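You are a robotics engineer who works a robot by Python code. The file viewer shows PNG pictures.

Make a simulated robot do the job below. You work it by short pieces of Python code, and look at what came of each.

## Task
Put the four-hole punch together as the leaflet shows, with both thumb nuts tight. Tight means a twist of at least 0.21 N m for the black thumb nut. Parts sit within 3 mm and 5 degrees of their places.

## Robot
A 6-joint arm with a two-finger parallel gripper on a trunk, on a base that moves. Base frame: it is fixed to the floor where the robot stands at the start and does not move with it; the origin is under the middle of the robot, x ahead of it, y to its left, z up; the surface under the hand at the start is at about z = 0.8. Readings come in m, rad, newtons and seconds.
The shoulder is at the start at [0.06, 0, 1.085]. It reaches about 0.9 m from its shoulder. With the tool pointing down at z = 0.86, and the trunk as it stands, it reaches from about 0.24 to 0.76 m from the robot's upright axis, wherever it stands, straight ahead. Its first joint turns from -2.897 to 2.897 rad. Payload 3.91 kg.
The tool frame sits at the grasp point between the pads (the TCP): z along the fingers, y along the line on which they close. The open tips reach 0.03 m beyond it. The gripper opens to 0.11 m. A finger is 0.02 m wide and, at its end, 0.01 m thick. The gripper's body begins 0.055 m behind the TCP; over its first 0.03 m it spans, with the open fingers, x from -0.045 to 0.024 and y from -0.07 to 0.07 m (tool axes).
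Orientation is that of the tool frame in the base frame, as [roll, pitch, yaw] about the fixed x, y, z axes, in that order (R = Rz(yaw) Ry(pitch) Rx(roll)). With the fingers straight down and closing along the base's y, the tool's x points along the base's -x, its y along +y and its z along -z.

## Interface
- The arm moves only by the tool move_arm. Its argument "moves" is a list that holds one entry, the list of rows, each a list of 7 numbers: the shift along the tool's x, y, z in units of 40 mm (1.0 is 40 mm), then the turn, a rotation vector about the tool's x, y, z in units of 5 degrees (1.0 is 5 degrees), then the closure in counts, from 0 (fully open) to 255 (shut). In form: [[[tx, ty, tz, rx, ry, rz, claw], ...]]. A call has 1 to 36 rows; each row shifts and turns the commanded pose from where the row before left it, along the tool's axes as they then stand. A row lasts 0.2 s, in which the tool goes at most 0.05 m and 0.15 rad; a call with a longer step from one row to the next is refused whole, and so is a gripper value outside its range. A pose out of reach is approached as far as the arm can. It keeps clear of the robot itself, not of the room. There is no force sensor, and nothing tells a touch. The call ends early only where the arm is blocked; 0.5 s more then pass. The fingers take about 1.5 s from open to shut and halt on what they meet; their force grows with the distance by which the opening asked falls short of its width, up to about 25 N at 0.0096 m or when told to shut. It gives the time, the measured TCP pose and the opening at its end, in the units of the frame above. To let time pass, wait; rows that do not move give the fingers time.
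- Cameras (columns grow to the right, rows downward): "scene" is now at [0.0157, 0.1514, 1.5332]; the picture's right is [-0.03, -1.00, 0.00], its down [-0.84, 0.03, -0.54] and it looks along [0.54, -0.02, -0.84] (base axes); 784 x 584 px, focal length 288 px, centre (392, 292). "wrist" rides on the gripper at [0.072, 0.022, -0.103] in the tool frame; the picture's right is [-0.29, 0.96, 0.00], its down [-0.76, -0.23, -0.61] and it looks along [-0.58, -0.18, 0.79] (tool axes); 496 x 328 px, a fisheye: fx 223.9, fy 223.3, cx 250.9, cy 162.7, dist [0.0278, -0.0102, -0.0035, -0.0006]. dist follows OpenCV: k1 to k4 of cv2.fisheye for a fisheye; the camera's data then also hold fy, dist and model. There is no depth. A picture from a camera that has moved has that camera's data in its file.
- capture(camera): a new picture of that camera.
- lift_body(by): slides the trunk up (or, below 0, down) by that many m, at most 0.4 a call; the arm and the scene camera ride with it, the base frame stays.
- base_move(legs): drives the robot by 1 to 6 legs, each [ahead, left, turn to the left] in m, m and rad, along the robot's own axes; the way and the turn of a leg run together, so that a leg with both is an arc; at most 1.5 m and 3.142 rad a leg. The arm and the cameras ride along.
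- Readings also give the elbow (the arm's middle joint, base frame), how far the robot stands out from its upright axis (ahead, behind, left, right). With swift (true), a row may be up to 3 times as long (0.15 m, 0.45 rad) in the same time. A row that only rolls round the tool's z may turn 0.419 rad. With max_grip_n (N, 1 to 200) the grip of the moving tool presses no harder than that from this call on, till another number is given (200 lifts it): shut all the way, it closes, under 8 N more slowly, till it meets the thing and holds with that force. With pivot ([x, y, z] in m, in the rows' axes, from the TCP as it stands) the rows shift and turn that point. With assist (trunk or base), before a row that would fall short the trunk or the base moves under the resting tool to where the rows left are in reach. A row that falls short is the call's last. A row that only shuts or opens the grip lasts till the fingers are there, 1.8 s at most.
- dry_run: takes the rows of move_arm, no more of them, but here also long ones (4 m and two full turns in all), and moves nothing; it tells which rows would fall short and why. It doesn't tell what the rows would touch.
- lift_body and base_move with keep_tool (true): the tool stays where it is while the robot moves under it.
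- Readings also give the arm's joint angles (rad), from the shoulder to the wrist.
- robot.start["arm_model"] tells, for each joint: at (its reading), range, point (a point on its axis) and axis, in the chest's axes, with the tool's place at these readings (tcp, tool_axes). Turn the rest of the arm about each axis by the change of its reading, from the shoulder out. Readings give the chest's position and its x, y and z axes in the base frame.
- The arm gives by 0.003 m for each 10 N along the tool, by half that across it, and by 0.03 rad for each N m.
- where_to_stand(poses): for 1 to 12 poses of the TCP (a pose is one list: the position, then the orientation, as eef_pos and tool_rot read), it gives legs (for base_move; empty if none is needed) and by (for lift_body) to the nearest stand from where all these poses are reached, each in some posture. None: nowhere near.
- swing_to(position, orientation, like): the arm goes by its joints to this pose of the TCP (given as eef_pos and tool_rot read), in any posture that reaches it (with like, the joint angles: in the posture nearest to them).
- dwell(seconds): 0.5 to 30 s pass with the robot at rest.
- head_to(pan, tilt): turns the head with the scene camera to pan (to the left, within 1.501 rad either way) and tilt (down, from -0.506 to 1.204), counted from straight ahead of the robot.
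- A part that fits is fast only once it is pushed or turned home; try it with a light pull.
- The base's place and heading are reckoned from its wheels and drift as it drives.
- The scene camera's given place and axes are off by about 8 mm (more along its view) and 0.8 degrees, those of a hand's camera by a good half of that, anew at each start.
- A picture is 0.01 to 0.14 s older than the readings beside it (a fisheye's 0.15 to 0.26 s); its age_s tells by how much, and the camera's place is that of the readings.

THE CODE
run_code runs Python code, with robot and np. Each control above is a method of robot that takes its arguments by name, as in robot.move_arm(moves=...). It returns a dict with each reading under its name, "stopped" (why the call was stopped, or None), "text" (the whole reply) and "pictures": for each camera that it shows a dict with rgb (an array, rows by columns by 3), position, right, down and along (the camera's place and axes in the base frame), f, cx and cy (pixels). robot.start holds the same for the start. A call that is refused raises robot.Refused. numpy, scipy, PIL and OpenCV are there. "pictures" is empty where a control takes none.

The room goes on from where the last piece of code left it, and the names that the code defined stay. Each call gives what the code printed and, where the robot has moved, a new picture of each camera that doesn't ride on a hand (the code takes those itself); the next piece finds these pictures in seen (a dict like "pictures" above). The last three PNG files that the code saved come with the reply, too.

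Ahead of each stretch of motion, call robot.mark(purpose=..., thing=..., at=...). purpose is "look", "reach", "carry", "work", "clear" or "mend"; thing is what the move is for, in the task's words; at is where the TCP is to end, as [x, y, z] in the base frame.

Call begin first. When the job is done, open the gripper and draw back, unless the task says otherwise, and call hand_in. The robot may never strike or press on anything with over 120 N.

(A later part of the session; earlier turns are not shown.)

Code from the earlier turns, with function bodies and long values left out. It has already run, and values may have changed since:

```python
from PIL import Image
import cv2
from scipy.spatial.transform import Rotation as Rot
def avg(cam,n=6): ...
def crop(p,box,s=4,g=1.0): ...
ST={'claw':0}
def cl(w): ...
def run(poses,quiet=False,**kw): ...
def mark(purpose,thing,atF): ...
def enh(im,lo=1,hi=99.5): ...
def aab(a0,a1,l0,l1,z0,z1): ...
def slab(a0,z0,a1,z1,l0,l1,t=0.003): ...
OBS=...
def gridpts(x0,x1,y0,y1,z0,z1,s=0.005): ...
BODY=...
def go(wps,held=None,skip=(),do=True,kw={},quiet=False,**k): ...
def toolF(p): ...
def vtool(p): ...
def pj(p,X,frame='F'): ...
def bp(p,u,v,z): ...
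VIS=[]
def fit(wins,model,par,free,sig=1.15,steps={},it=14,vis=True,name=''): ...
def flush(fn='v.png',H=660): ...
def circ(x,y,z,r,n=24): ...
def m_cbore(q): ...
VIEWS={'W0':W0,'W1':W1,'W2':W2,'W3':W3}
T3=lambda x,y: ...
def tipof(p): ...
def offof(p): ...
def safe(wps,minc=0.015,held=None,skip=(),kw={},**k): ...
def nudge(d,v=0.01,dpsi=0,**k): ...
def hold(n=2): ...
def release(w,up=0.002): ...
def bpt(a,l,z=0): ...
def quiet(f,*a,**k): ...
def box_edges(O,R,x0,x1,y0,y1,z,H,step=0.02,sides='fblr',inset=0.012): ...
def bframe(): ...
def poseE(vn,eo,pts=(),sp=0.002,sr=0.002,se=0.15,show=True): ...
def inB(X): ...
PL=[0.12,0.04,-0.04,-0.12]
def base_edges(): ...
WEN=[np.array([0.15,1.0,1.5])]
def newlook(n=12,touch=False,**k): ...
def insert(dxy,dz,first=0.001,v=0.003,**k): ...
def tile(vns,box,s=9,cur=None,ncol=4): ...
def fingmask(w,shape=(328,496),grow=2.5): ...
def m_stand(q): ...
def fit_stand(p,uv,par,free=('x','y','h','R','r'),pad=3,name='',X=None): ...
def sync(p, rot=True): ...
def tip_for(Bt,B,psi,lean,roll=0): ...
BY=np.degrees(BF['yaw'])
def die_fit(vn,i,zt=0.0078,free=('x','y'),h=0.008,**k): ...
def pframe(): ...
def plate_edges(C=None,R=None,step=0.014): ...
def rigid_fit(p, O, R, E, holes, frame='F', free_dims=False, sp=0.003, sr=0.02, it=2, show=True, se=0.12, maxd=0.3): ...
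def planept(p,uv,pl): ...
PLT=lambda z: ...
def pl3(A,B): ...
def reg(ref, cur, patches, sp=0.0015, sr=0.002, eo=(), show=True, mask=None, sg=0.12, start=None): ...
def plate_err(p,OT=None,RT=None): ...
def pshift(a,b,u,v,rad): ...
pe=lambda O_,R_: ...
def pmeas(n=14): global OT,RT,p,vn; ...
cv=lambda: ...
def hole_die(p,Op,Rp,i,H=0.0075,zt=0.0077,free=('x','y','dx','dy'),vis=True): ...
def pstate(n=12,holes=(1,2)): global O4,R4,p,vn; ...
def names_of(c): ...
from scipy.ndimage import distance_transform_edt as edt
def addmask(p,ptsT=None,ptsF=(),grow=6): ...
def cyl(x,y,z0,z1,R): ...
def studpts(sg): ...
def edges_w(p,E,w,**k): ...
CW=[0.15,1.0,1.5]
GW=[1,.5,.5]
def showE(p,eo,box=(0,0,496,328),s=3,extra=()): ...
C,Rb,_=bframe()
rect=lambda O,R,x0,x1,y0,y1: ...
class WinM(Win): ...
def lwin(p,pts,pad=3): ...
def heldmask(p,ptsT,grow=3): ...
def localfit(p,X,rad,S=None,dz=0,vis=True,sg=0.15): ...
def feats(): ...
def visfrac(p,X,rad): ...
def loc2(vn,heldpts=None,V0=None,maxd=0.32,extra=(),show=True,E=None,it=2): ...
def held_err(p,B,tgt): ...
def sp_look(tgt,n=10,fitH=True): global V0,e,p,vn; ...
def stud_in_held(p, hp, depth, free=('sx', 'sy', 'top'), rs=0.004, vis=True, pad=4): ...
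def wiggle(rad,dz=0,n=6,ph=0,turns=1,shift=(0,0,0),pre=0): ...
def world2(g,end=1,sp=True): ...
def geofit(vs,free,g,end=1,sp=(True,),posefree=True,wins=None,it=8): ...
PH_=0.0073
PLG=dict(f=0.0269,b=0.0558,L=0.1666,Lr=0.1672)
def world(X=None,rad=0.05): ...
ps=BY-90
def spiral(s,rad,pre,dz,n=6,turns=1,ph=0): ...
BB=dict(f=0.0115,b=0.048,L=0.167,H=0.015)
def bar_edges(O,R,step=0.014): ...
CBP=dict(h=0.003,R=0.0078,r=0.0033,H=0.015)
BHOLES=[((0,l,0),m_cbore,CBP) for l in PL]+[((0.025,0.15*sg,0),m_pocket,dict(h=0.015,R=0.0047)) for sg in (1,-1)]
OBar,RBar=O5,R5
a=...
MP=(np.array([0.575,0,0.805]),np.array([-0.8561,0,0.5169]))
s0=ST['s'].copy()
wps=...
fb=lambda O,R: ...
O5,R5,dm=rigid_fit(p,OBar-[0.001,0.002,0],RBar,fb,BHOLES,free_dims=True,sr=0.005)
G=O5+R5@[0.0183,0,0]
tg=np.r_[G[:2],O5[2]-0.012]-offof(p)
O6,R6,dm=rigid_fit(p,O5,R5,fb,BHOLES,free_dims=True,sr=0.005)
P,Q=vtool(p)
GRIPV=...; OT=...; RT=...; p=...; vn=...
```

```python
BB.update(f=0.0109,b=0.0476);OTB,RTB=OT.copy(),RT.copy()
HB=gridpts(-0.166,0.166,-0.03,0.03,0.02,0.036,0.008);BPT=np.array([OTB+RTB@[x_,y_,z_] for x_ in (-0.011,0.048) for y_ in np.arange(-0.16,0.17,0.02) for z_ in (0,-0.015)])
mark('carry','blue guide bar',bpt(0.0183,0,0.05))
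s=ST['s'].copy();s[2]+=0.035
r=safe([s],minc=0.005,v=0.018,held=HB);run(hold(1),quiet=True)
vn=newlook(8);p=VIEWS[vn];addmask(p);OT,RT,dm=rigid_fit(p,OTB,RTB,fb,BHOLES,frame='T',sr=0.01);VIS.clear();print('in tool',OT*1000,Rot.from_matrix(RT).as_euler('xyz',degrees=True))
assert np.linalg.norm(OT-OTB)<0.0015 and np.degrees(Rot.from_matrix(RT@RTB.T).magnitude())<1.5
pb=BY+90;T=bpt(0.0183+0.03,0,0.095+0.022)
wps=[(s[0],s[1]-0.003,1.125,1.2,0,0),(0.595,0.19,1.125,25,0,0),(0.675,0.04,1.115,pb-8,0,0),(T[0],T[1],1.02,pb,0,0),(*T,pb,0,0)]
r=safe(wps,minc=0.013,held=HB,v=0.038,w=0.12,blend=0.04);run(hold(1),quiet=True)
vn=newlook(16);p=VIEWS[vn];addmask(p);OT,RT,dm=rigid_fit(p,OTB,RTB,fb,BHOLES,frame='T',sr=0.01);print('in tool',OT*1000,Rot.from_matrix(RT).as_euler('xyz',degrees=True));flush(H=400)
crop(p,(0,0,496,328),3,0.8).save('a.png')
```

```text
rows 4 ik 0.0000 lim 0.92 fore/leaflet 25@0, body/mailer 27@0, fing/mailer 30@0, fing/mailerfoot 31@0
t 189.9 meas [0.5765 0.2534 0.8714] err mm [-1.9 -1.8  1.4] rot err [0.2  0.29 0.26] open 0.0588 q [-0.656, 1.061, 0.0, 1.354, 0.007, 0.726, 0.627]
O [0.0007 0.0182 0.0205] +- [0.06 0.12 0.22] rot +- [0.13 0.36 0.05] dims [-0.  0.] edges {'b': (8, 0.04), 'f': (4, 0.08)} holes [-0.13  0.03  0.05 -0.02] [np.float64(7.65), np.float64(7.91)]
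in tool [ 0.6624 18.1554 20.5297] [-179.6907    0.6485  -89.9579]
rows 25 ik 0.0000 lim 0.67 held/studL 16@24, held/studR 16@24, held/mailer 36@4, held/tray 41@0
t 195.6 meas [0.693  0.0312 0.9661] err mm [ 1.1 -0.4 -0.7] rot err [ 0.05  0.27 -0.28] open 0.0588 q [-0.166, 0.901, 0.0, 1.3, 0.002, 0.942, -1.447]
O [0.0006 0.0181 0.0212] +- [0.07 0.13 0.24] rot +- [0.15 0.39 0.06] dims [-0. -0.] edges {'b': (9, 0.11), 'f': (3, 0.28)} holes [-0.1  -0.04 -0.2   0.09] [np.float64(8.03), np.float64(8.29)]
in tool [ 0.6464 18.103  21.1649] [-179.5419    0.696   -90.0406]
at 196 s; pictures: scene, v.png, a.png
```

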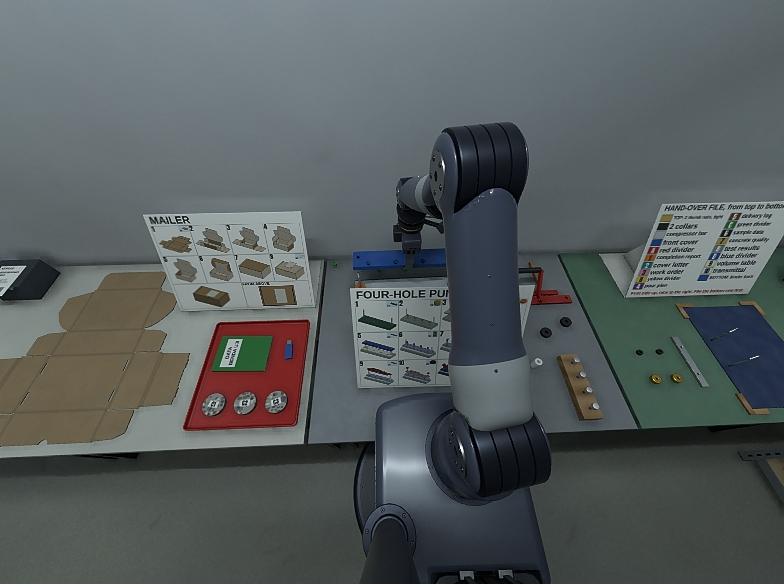

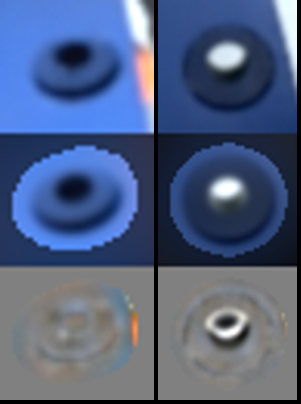

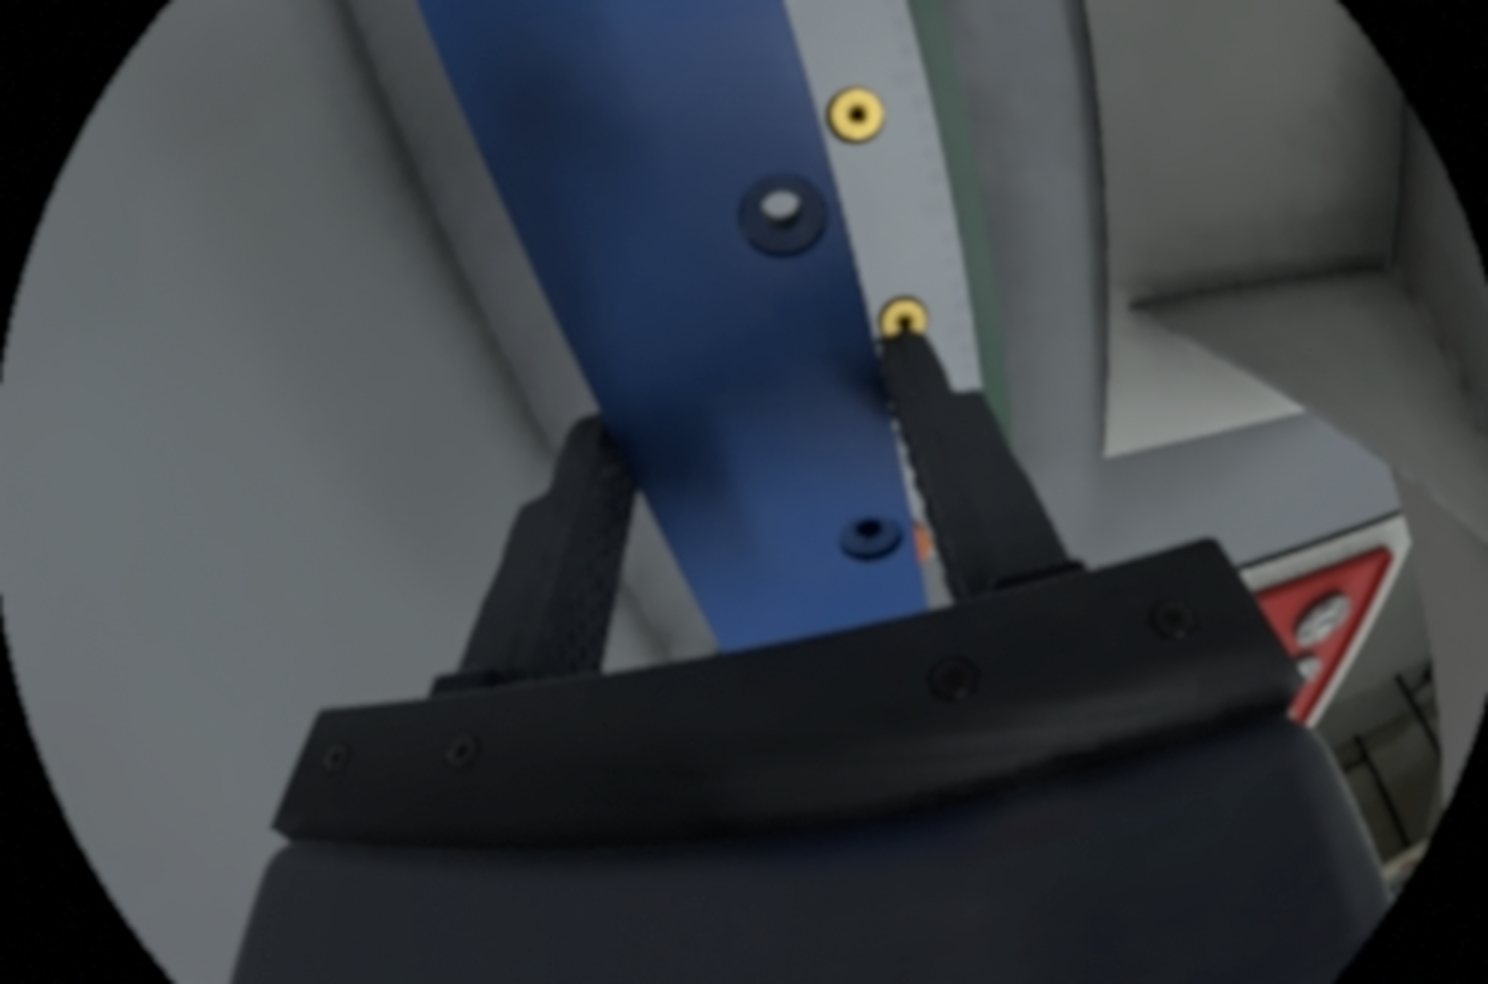

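```python
print([pshift(VIEWS[GRIPV],p,*uv) for uv in ((260,71,16),(290,179,11))])
def heldmask(p,ptsT,grow=3,multi=False):
    m=np.zeros((328,496),np.uint8)
    if multi:
        for X in ptsT: cv2.fillConvexPoly(m,cv2.convexHull(np.round(pj(p,X,'T')*16).astype(np.int32)),1,shift=4)
    else: cv2.fillConvexPoly(m,cv2.convexHull(np.round(pj(p,ptsT,'T')*16).astype(np.int32)),1,shift=4)
    p['hm']=edt(m==0)>grow
def barparts(O,R,f,b,H,L=0.12): return [np.array([O+R@[x_,y_+dy,z_] for x_ in (-f,b) for dy in (0,0.02) for z_ in (0,-H)]) for y_ in np.arange(-L,L,0.02)]
def masks(p,parts):
    heldmask(p,parts,2.5,True);p['fm']=fingmask(p['w'],grow=6)&(edt(p['hm'])>3);p['vm']=fingmask(p['w'])&p['hm']
BPARTS=barparts(OTB,RTB,0.011,0.048,0.015);masks(p,BPARTS)
PFE=lambda:[e_ for e_ in box_edges(bpt(0,0,PH_),Rb,-PLG['f'],PLG['b'],-0.167,0.167,0,PH_,step=0.014,sides='f')]
def ringfit(p,i,vis=True):
    C,Rb,_=bframe();l=PL[i]
    def mod(q): return [(('b',-1,1,-1,1,0,PH_),[('c',q['x'],l+q['y'],-1,1,0.0098)],C,Rb),(('c',q['dx'],l+q['dy'],0,PH_+0.0002,0.009),[('c',q['dx'],l+q['dy'],-1,1,q['r'])],C,Rb)]
    q=quiet(fit,[lwin(p,circ(*bpt(0,l,PH_),0.0098),pad=3)],mod,dict(x=0,y=0,dx=0,dy=0,r=0.0032),['x','y','dx','dy'],vis=vis)
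    return q
VIS.clear();P,Q=toolF(p);p['tool']=(P+[0.0005,0.001,0],Q)
for it in range(2):
    F_=[localfit(p,bpt(0,PL[i],PH_),0.0105,vis=it,sg=sg) for i,sg in ((2,0.2),(1,0.3))]
    eo=edges_w(p,[e_ for e_ in base_edges() if e_[0]=='f'],CW,maxd=0.33);poseE(vn,eo,[f[0] for f in F_],sp=0.002)
e2=edges_w(p,PFE(),GW,maxd=0.33,rng=0.002);print([round(e_['d']*1000,2) for e_ in e2])
for k,i in ((vn,2),('W65',2),('W65',1),('W64',1),('W87',3),('W78',0),('W74',1)):
    q=ringfit(VIEWS[k],i,vis=False);print(k,i+1,{k_:round(float(q[k_])*1000,2) for k_ in ('x','y','dx','dy')},round(q['rms'],1))
flush(H=400);REF3=p
```

```text
[(array([0.7 , 0.73]), 0.91), (array([0.39, 0.42]), 0.65)]
W92 corr [ 1.49 -0.9  -0.78] +- [0.44 0.44 1.21] [-0.    0.01  0.15] edges {'f': (12, 0.08)} pts [[-0.35, 0.22], [-0.01, -0.52]] tip-cmd [ 0.83 -1.61 -1.74]
W92 corr [ 1.47 -0.88 -0.86] +- [0.45 0.45 1.25] [-0.    0.01  0.16] edges {'f': (12, 0.08)} pts [[-0.34, 0.24], [-0.05, -0.6]] tip-cmd [ 0.81 -1.59 -1.82]
[np.float64(-0.54), np.float64(-0.48), np.float64(-0.48), np.float64(-0.42), np.float64(-0.42), np.float64(-0.4), np.float64(-0.38), np.float64(-0.26), np.float64(-0.26)]
W92 3 {'x': 0.12, 'y': 0.0, 'dx': -0.47, 'dy': -0.18} 2.9
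W65 3 {'x': -0.31, 'y': -1.1, 'dx': -0.4, 'dy': -1.01} 1.7
W65 2 {'x': 0.3, 'y': -0.54, 'dx': -0.06, 'dy': -0.1} 2.0
W64 2 {'x': 0.15, 'y': -0.86, 'dx': -0.16, 'dy': -0.36} 2.8
W87 4 {'x': 0.07, 'y': -0.15, 'dx': -0.27, 'dy': 0.1} 2.0
W78 1 {'x': 0.1, 'y': 0.01, 'dx': -0.26, 'dy': 0.14} 1.9
W74 2 {'x': -0.1, 'y': 1.23, 'dx': 0.35, 'dy': 1.41} 1.9
at 196 s; pictures: v.png
```

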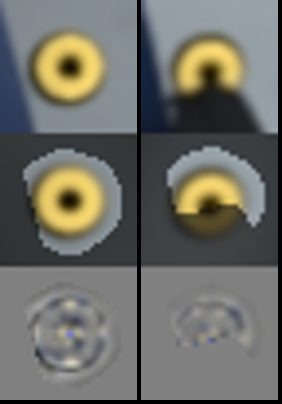

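```python
STO_=np.array([0.0,0.0007,0])
def bar_err(p,OT,RT,H=0.015):
    P,Q=vtool(p);out=[]
    for sg in (1,-1):
        X=inB(P+Q@(OT+RT@[0.025,0.15*sg,-H]));out.append(X-[0.025,0.15*np.sign(X[1]),0.095]-STO_)
    print('hole-stud',(np.array(out)*1000).round(2).tolist(),'rot',Rot.from_matrix(Rb.T@Q@RT).as_rotvec(degrees=True).round(2),'off',(offof(p)*1000).round(2));return np.array(out)
eb=edges_w(p,[e_ for e_ in bar_edges(OTB,RTB) if e_[0]=='b'],CW,frame='T',rng=0.002);print([(round(float(e_['X'][0]),3),round(float(e_['d']*1000),2)) for e_ in eb])
e=bar_err(p,OTB,RTB);dps=np.degrees((e[0,0]-e[1,0])/0.3);e=e.mean(0)
r=nudge(Rb@[-e[0],-e[1],0.004-e[2]],v=0.012,dpsi=dps,quiet=True);run(hold(1),quiet=True)
vn=newlook(16);p=VIEWS[vn];masks(p,BPARTS)
PB=[(*T3(1108,455),9,PLT(0.803),'y'),(*T3(1175,441),7,PLT(0.803),'y'),(*T3(1240,426),7,PLT(0.803),'y'),(*T3(1084,40),7,PLT(0.803),'y'),(*T3(1100,160),7,PLT(0.803),'y'),(*T3(1108,380),7,PLT(0.803),'y'),
    (*T3(1330,542),6,PLT(0.801),'y'),(*T3(1392,552),7,PLT(0.81),'r'),(*T3(1140,303),7,PLT(0.804),'y'),(*T3(375,75),9,PLT(0.801),'y'),(*T3(450,255),9,PLT(0.801),'y')]
def breg(p,PB):
    x=reg(REF3,p,PB,show=False);eo=edges_w(p,[e_ for e_ in base_edges() if e_[0]=='f'],CW,maxd=0.33,rng=0.002)
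    x=reg(REF3,p,PB,eo=eo,start=x);p['eo']=eo;print('edge',len(eo),np.round([(pj(p,e_['X'])-e_['u'])@e_['n'] for e_ in eo],2))
breg(p,PB);e=bar_err(p,OTB,RTB)
crop(p,(0,0,496,328),3,0.8).save('a.png')
```

```text
[]
hole-stud [[31.56, -2.93, 15.41], [30.43, -2.93, 14.31]] rot [ 0.21 -0.16 -0.22] off [ 0.81 -1.59 -1.82]
corr [ 0.37 -2.71  0.47] +- [0.2  0.35 0.18] [ 0.1  -0.05 -0.  ] +- [0.08 0.07 0.04]
[([1.12, -0.61], np.float64(0.62)), ([0.0], np.float64(0.05)), ([-0.01], np.float64(0.05)), ([0.1], np.float64(0.13)), ([0.08], np.float64(0.11)), ([-0.15], np.float64(0.11)), ([-0.04], np.float64(0.1)), ([-0.04, -0.1], np.float64(0.06)), ([-0.04, -0.1], np.float64(0.13)), ([-0.09], np.float64(0.17)), ([0.15], np.float64(0.17))]
edge 8 [-0.1  -0.04 -0.02  0.01 -0.08  0.03  0.05  0.02]
hole-stud [[-1.38, -1.0, 6.08], [-0.1, -0.99, 5.11]] rot [ 0.18 -0.13  0.24] off [ 0.12 -2.67 -0.22]
at 198 s; pictures: scene, a.png
```

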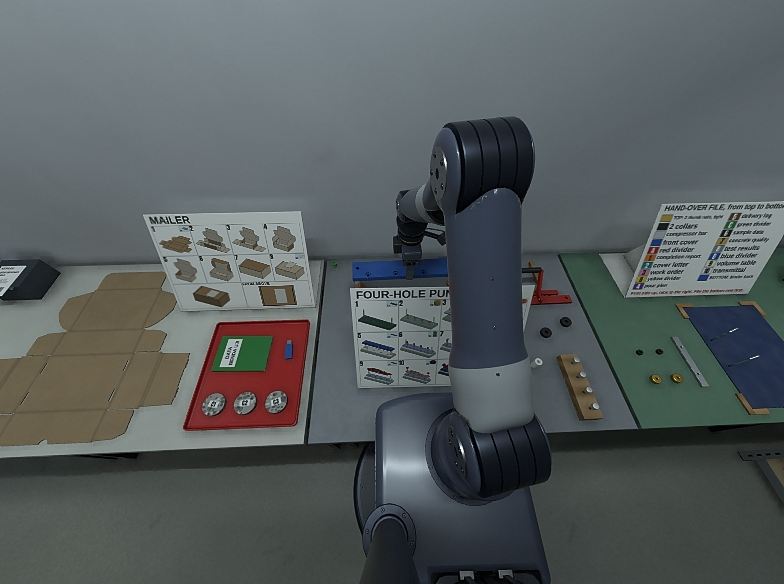

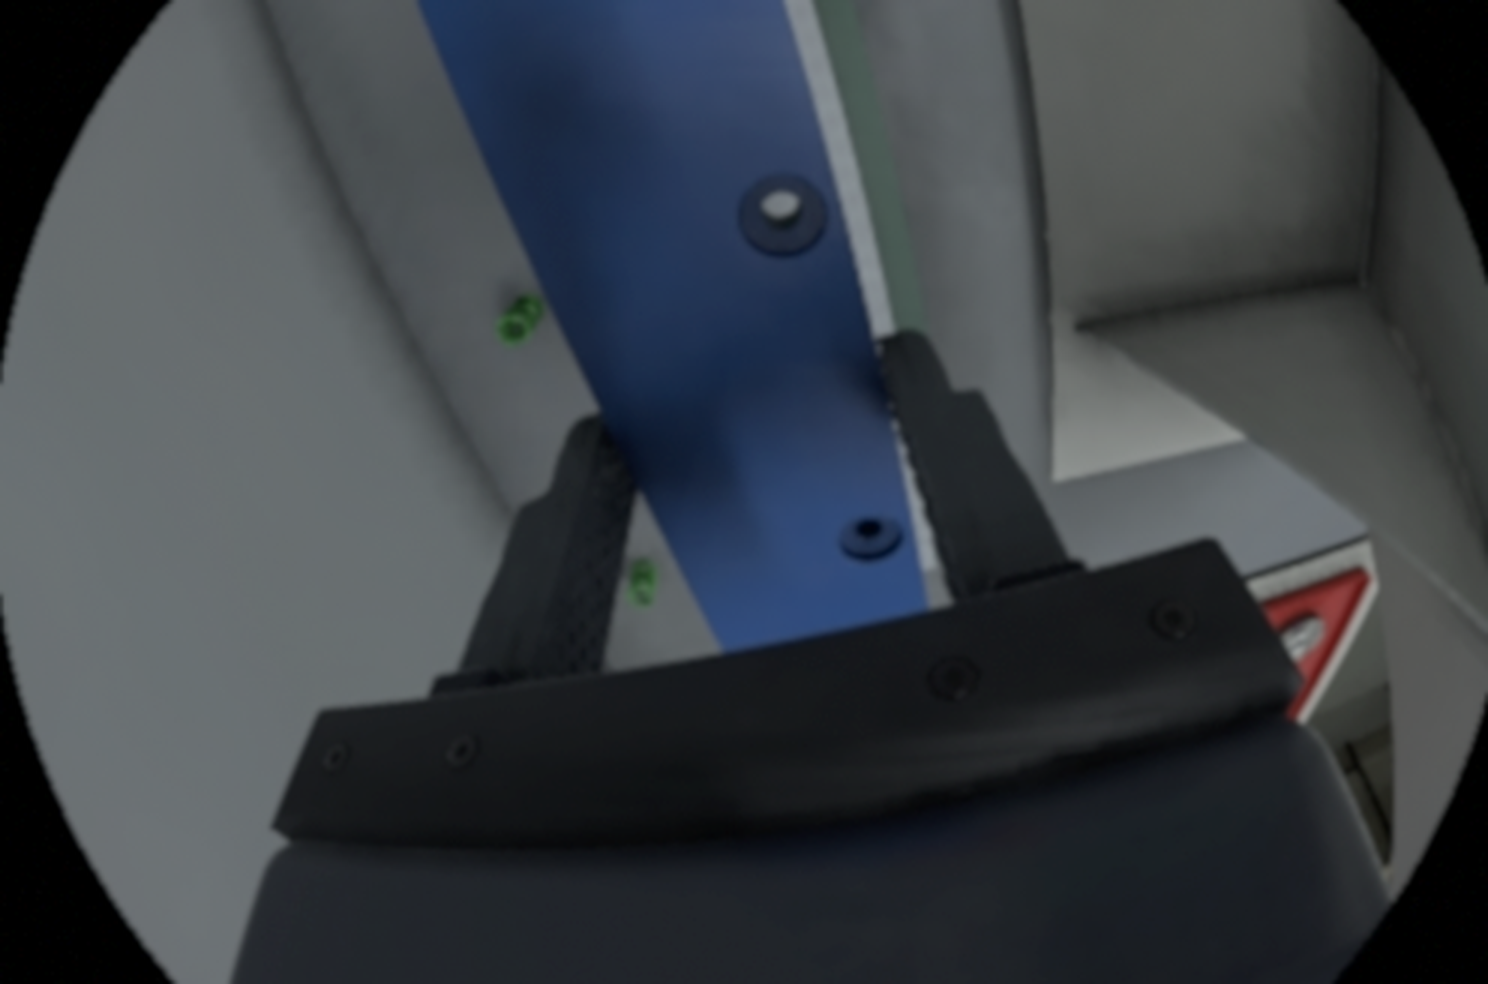

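```python
def inhand(p,O,R,E,holes,**k):
    fm=p.get('fm');p['fm']=fingmask(p['w'],grow=5);WEN[0]=np.array(CW)
    O,R,_=rigid_fit(p,O,R,E,holes,frame='T',show=False,**k);VIS.clear();p['fm']=fm
    print('in tool',(O*1000).round(2),Rot.from_matrix(R).as_euler('xyz',degrees=True).round(2));return O,R
CB2=dict(CBP,R=0.0079);BH2=[((0,l,0),m_cbore,CB2) for l in PL]
for k in (GRIPV,'W91','W92',vn): OT,RT=inhand(VIEWS[k],OTB,RTB,fb,BH2,sr=0.005)
REF4=p;REF3=REF4
PB=[(*T3(1056,478),7,PLT(0.803),'y'),(*T3(1120,465),7,PLT(0.803),'y'),(*T3(1185,451),7,PLT(0.803),'y'),(*T3(1022,50),7,PLT(0.803),'y'),(*T3(1040,170),7,PLT(0.803),'y'),(*T3(1054,400),7,PLT(0.803),'y'),
    (*T3(1310,556),6,PLT(0.801),'y'),(*T3(1366,573),7,PLT(0.81),'r'),(*T3(1085,325),7,PLT(0.804),'y'),(*T3(295,90),9,PLT(0.801),'y'),(*T3(385,290),9,PLT(0.801),'y'),(*T3(513,325),7,PLT(0.826),'g')]
OT=(OT+OTB)/2;RT=RTB@Rot.from_rotvec(Rot.from_matrix(RTB.T@RT).as_rotvec()/2).as_matrix();OTB,RTB=OT,RT
e=bar_err(p,OTB,RTB);dps=np.degrees((e[0,0]-e[1,0])/0.3);zmin=e[:,2].min();e=e.mean(0)
r=nudge(Rb@[-e[0]*0.9,-e[1]*0.9,0.001-zmin],v=0.004,dpsi=dps*0.6,quiet=True);run(hold(1),quiet=True)
def blook(n=14):
    global vn,p,e
    vn=newlook(n);p=VIEWS[vn];masks(p,BPARTS);quiet(breg,p,PB);OT,RT=inhand(p,OTB,RTB,fb,BH2,sr=0.01);e=bar_err(p,OTB,RTB);return OT,RT
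blook();
```

```text
in tool [ 0.64 18.16 20.42] [-179.87    0.47  -89.94]
in tool [ 0.69 18.16 20.5 ] [-179.71    0.59  -89.96]
in tool [ 0.75 18.1  21.04] [-179.54    0.53  -90.04]
in tool [ 0.47 18.07 21.28] [-179.63    0.76  -90.01]
hole-stud [[-1.43, -0.88, 6.1], [0.09, -0.88, 4.43]] rot [ 0.32 -0.28  0.29] off [ 0.12 -2.67 -0.22]
in tool [ 0.29 18.13 21.58] [-179.53    1.32  -90.04]
hole-stud [[-1.38, -0.11, 2.48], [0.3, -0.1, 0.84]] rot [ 0.31 -0.27  0.32] off [-0.35 -2.71 -0.39]
at 199 s; pictures: scene
```

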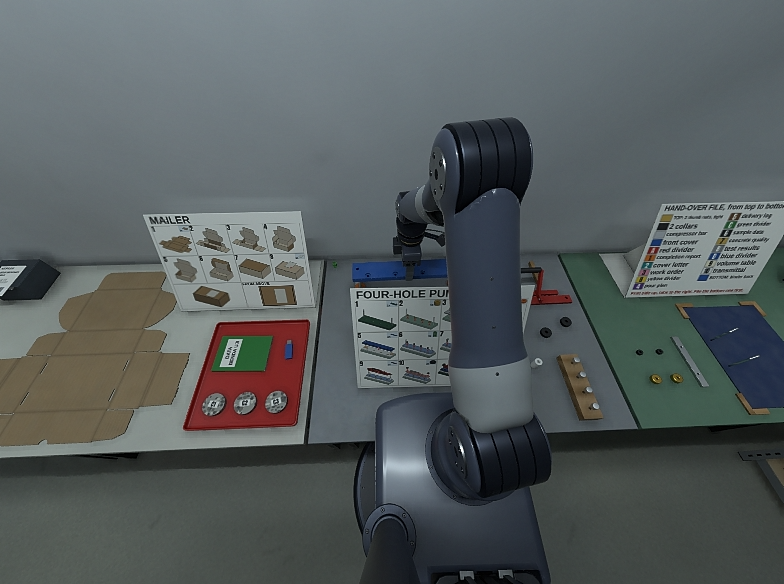

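```python
ST['s'][3]-=0.32
r=insert((Rb@[0.00055,0.0001,0])[:2],0.0052,first=0.0001,v=0.002)
OT,RT=blook();bar_err(p,OT,RT);
```

```text
in tool [ 0.26 18.13 21.63] [-179.53    1.37  -90.03]
hole-stud [[0.96, -0.26, -0.72], [0.05, -0.26, -2.6]] rot [ 0.36 -0.21 -0.17] off [ 0.16 -2.89  1.49]
hole-stud [[0.94, 0.09, -0.53], [0.41, 0.11, -3.61]] rot [ 0.59 -0.97 -0.11] off [ 0.16 -2.89  1.49]
at 200 s; pictures: scene
```

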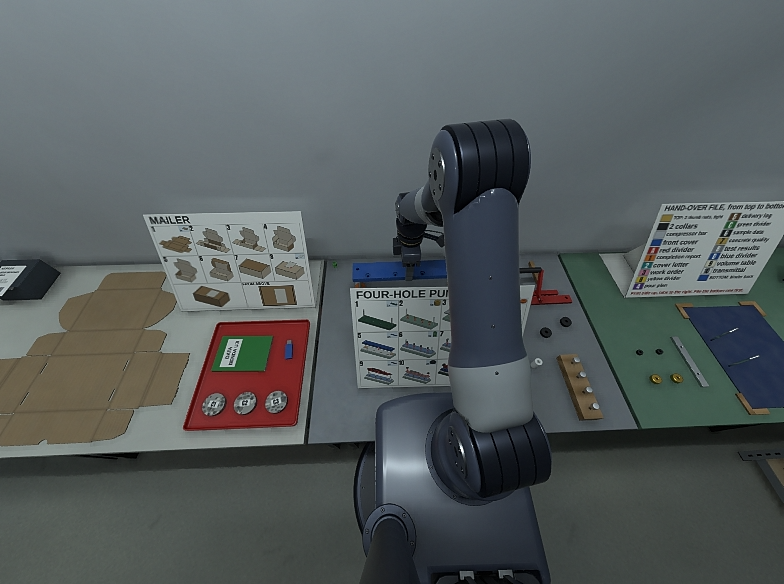

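```python
ST['s'][3]+=0.08
r=insert((Rb@[-0.0005,0.0001,0])[:2],0.004,first=0.0002,v=0.002)
OT,RT=blook();bar_err(p,OT,RT);
sc=avg('scene',8);enh(crop(sc,(340,240,470,295),12)).save('b.png')
```

```text
in tool [ 0.2  18.12 21.65] [-179.57    1.37  -90.02]
hole-stud [[1.03, -0.66, -5.2], [-0.05, -0.66, -6.79]] rot [ 0.3  -0.21 -0.21] off [ 0.67 -3.36  1.16]
hole-stud [[1.05, -0.27, -5.13], [0.29, -0.25, -7.73]] rot [ 0.5  -0.98 -0.15] off [ 0.67 -3.36  1.16]
at 201 s; pictures: scene, b.png
```

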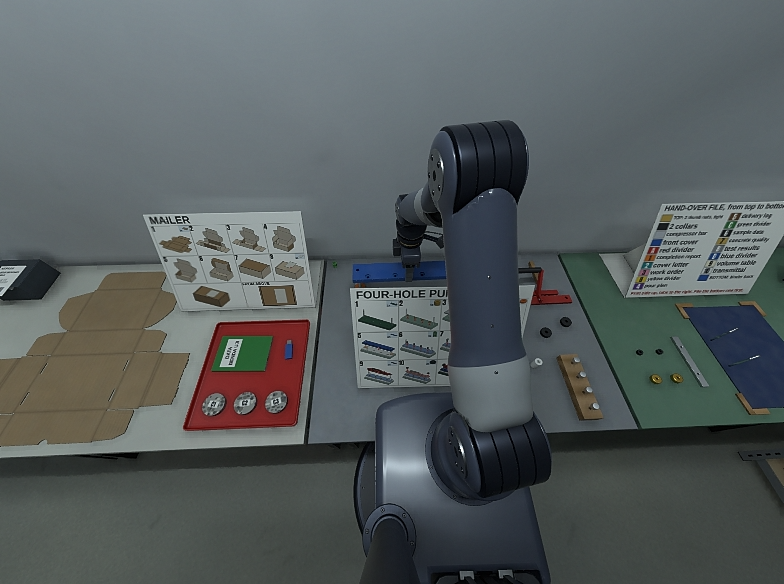

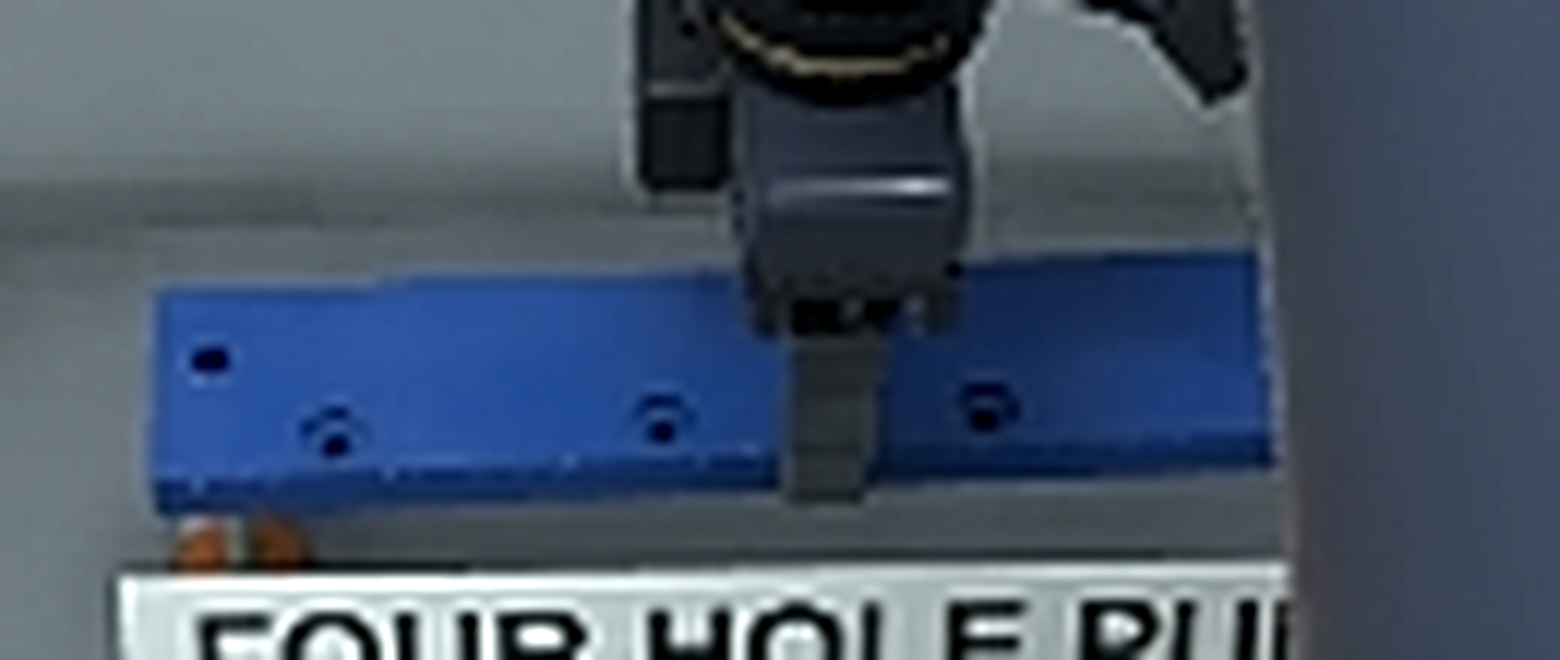

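```python
OTB,RTB=(OT+OTB)/2,RTB@Rot.from_rotvec(Rot.from_matrix(RTB.T@RT).as_rotvec()*0.6).as_matrix();OTB[2]=OT[2]-0.0002;e=bar_err(p,OTB,RTB);em=e.mean(0)
B=OTB+RTB@[0.025,0,-0.015];Bw=ST['p']+ST['R']@B
s=tip_for(Bw+Rb@[-em[0],-em[1]*0.8,-0.0178-em[2]],B,ST['s'][3]+0.12,0.4,-0.4)
r=go([s],v=0.004,quiet=True);run(hold(1),quiet=True)
OT,RT=blook()
```

```text
hole-stud [[1.04, -0.46, -5.27], [0.15, -0.45, -7.47]] rot [ 0.42 -0.67 -0.17] off [ 0.67 -3.36  1.16]
in tool [ 0.1  18.14 21.75] [-179.6     1.57  -90.04]
hole-stud [[-0.6, 0.01, -18.86], [-0.8, 0.02, -20.78]] rot [ 0.37 -0.7  -0.04] off [-0.08 -3.33 -0.91]
at 202 s; pictures: scene
```

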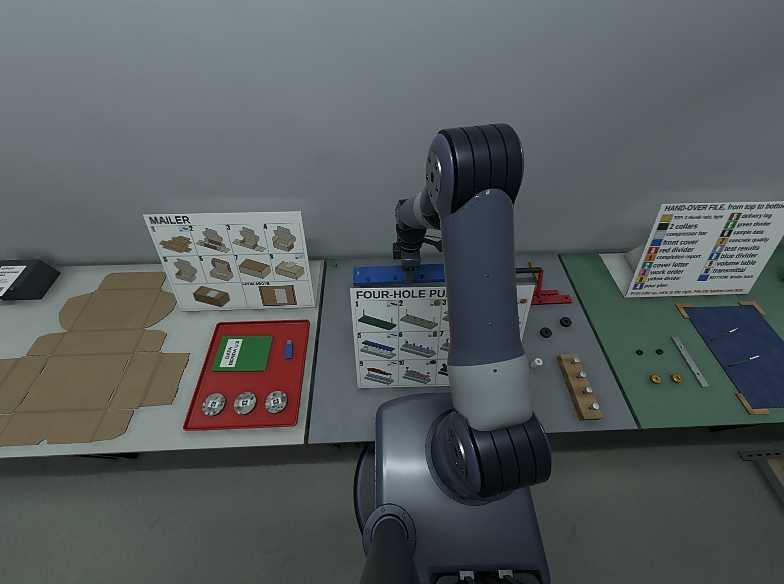

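```python
s=ST['s'].copy();s[:3]+=Rb@[0.0007,0,0]
p2,s=spiral(s,0.0009,0.003,0.002,turns=1.34);r=run(p2,quiet=True);ST['s']=s
OT,RT=blook();bar_err(p,OT,RT);
```

```text
in tool [ 0.07 18.16 21.82] [-179.58    1.73  -90.03]
hole-stud [[0.93, 0.12, -21.75], [0.04, 0.13, -24.07]] rot [ 0.44 -0.69 -0.17] off [ 0.4  -3.19  1.  ]
hole-stud [[0.94, 0.45, -21.64], [0.26, 0.46, -24.32]] rot [ 0.51 -1.35 -0.14] off [ 0.4  -3.19  1.  ]
at 205 s; pictures: scene
```

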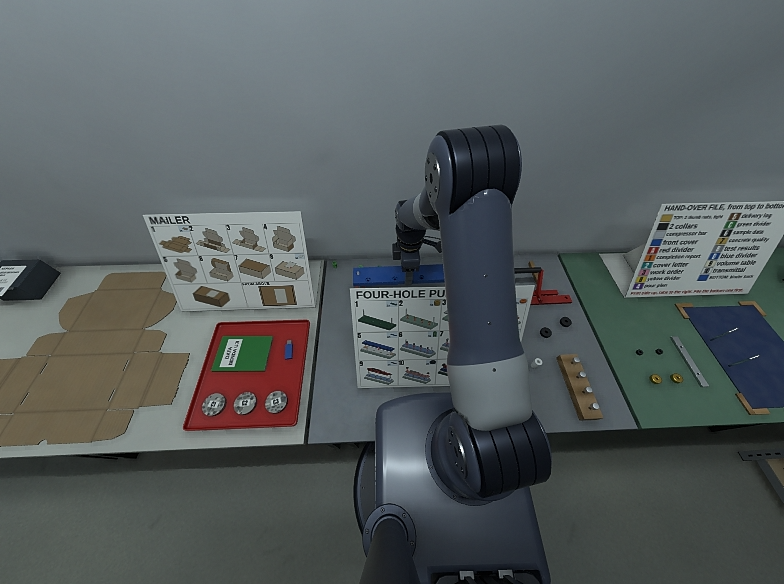

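```python
r=insert((Rb@[-0.0004,-0.0002,0])[:2],0.004,first=0.0005,v=0.002)
OT,RT=blook();bar_err(p,OT,RT);
```

```text
in tool [ 0.1  18.16 21.77] [-179.56    1.68  -90.04]
hole-stud [[0.88, 0.1, -26.61], [-0.16, 0.11, -28.75]] rot [ 0.41 -0.62 -0.2 ] off [ 0.68 -2.98  0.23]
hole-stud [[0.86, 0.41, -26.44], [0.07, 0.42, -29.01]] rot [ 0.49 -1.23 -0.16] off [ 0.68 -2.98  0.23]
at 206 s; pictures: scene
```

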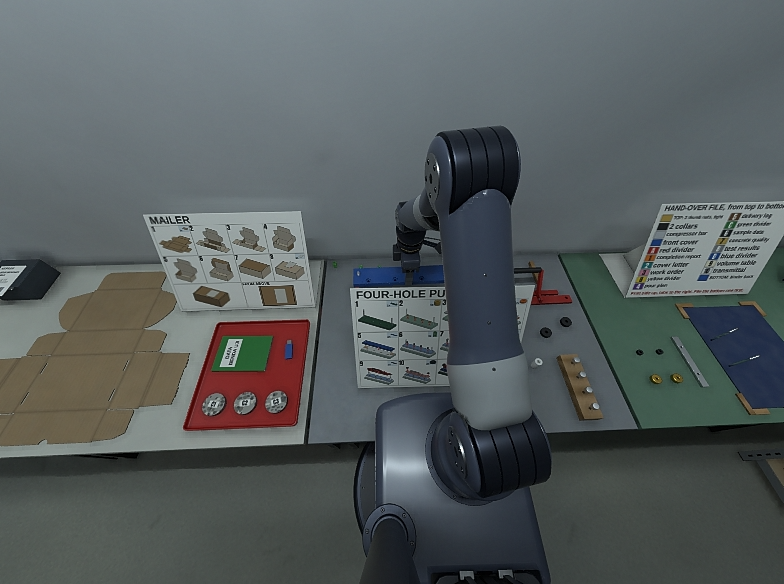

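```python
r=insert((Rb@[-0.0003,-0.0002,0])[:2],0.0807+e[:,2].mean()-0.002,first=0.004,v=0.008)
PB=[PB[i] for i in (0,1,3,4,5,8,9,10,11)]
OT,RT=blook();bar_err(p,OT,RT);crop(p,(0,0,496,328),3,0.8).save('a.png')
```

```text
in tool [ 0.33 18.15 21.29] [-179.85    1.77  -90.  ]
hole-stud [[-0.57, -0.6, -77.66], [-0.5, -0.6, -78.7]] rot [ 0.2  -0.96  0.01] off [ 0.07 -3.52  0.71]
hole-stud [[-0.42, -0.62, -77.73], [-0.37, -0.62, -77.67]] rot [-0.01 -1.66  0.01] off [ 0.07 -3.52  0.71]
at 208 s; pictures: scene, a.png
```

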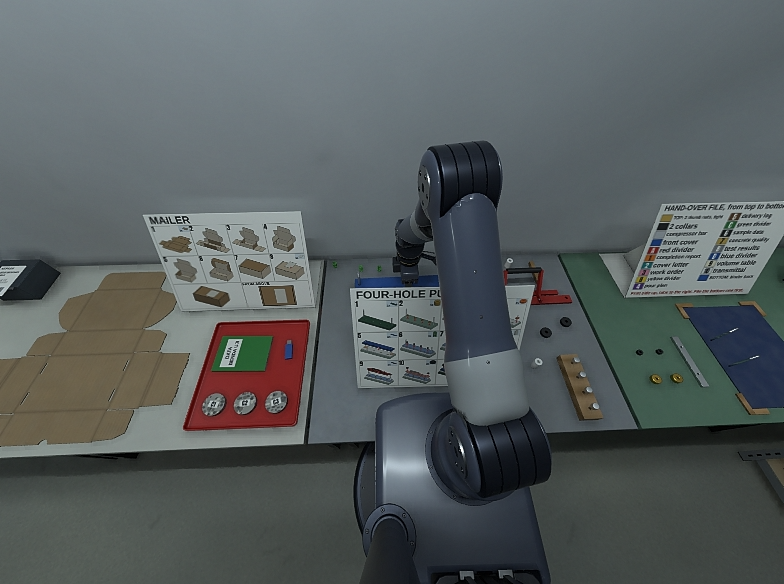

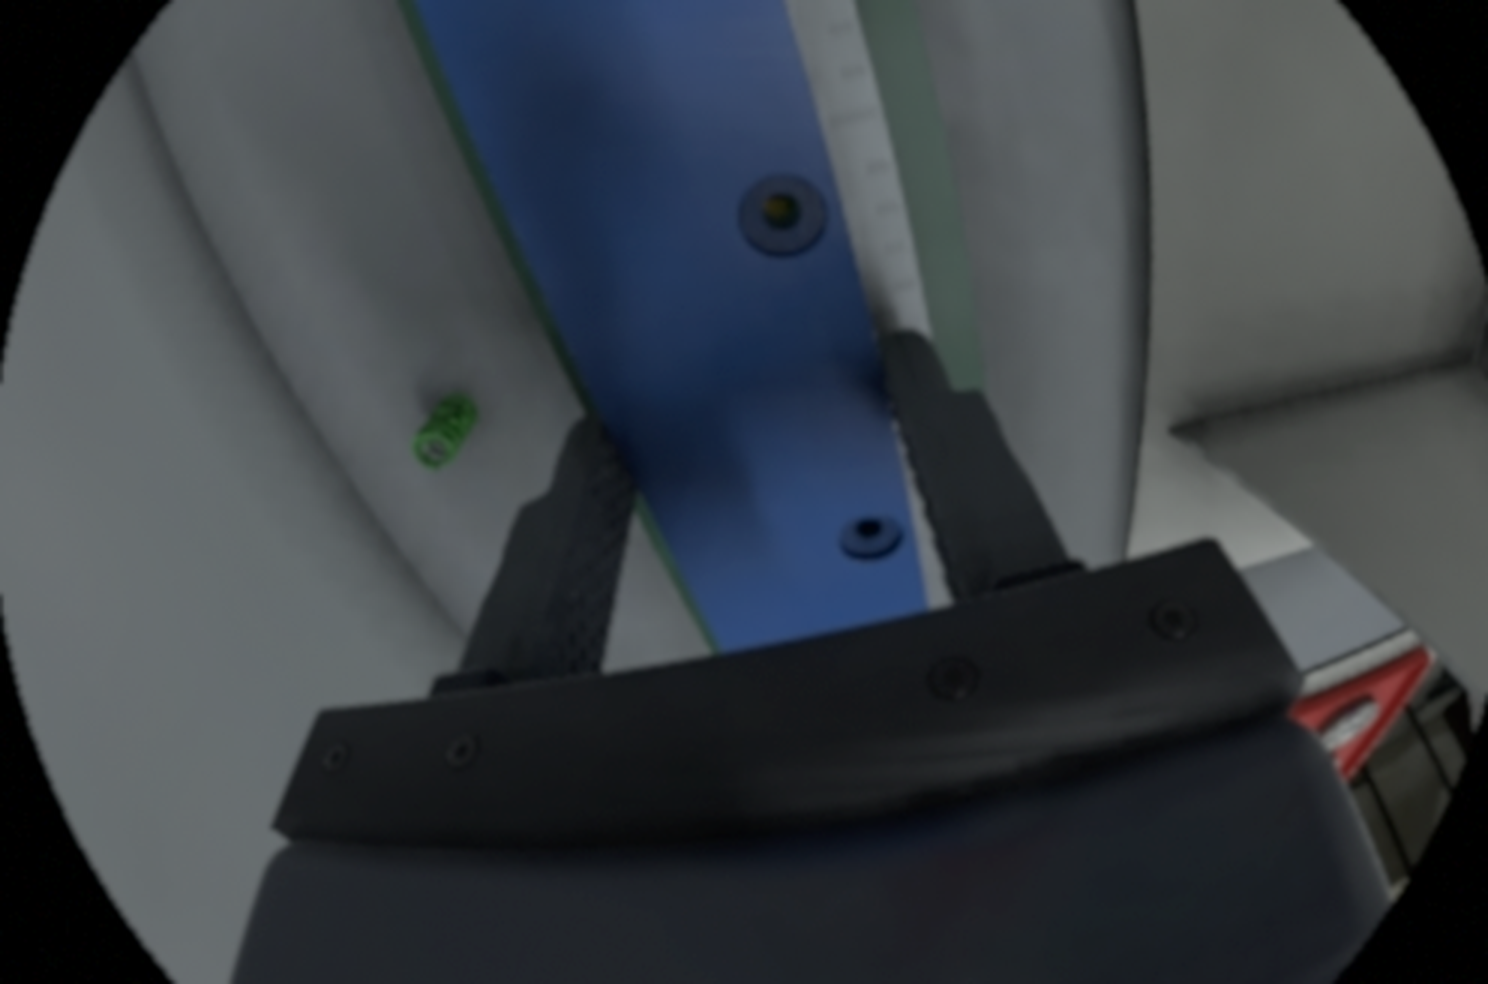

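```python
r=insert((Rb@[0.0002,0.0003,0])[:2],0.004,first=0.002,v=0.003)
vn=newlook(10);p=VIEWS[vn];masks(p,BPARTS);quiet(breg,p,PB);OT,RT=inhand(p,OTB,RTB,fb,BH2,sr=0.01);bar_err(p,OT,RT)
mark('clear','blue guide bar',bpt(0.018,0,0.09))
r=release(0.072,up=0);run(hold(1),quiet=True)
vn=newlook(14);p=VIEWS[vn];masks(p,BPARTS);quiet(breg,p,PB);OT,RT=inhand(p,OTB,RTB,fb,BH2,sr=0.01);bar_err(p,OT,RT)
P,Q=vtool(p);OBar,RBar=P+Q@OT,Q@RT;print(inB(OBar)*1000)
crop(p,(0,0,496,328),3,0.8).save('a.png')
# springs as seen in earlier close views
tile(['W78','W77','W71'],(310,40,400,170),5,ncol=3).save('b.png');tile(['W64','W60','W100'],(340,60,410,130),7,ncol=3).save('c.png')
```

```text
in tool [ 0.27 18.15 21.4 ] [-179.82    1.99  -90.01]
hole-stud [[-0.32, -0.14, -77.62], [-0.31, -0.14, -77.85]] rot [ 0.04 -1.89  0.  ] off [-0.11 -3.43  4.69]
in tool [ 0.32 17.96 18.14] [179.99   3.94 -89.97]
hole-stud [[-0.03, 0.41, -78.33], [-0.23, 0.41, -77.95]] rot [-0.07 -3.34 -0.04] off [-0.6  -2.8   0.22]
[-0.9607  1.1409 30.3752]
at 209 s; pictures: scene, a.png, b.png, c.png
```

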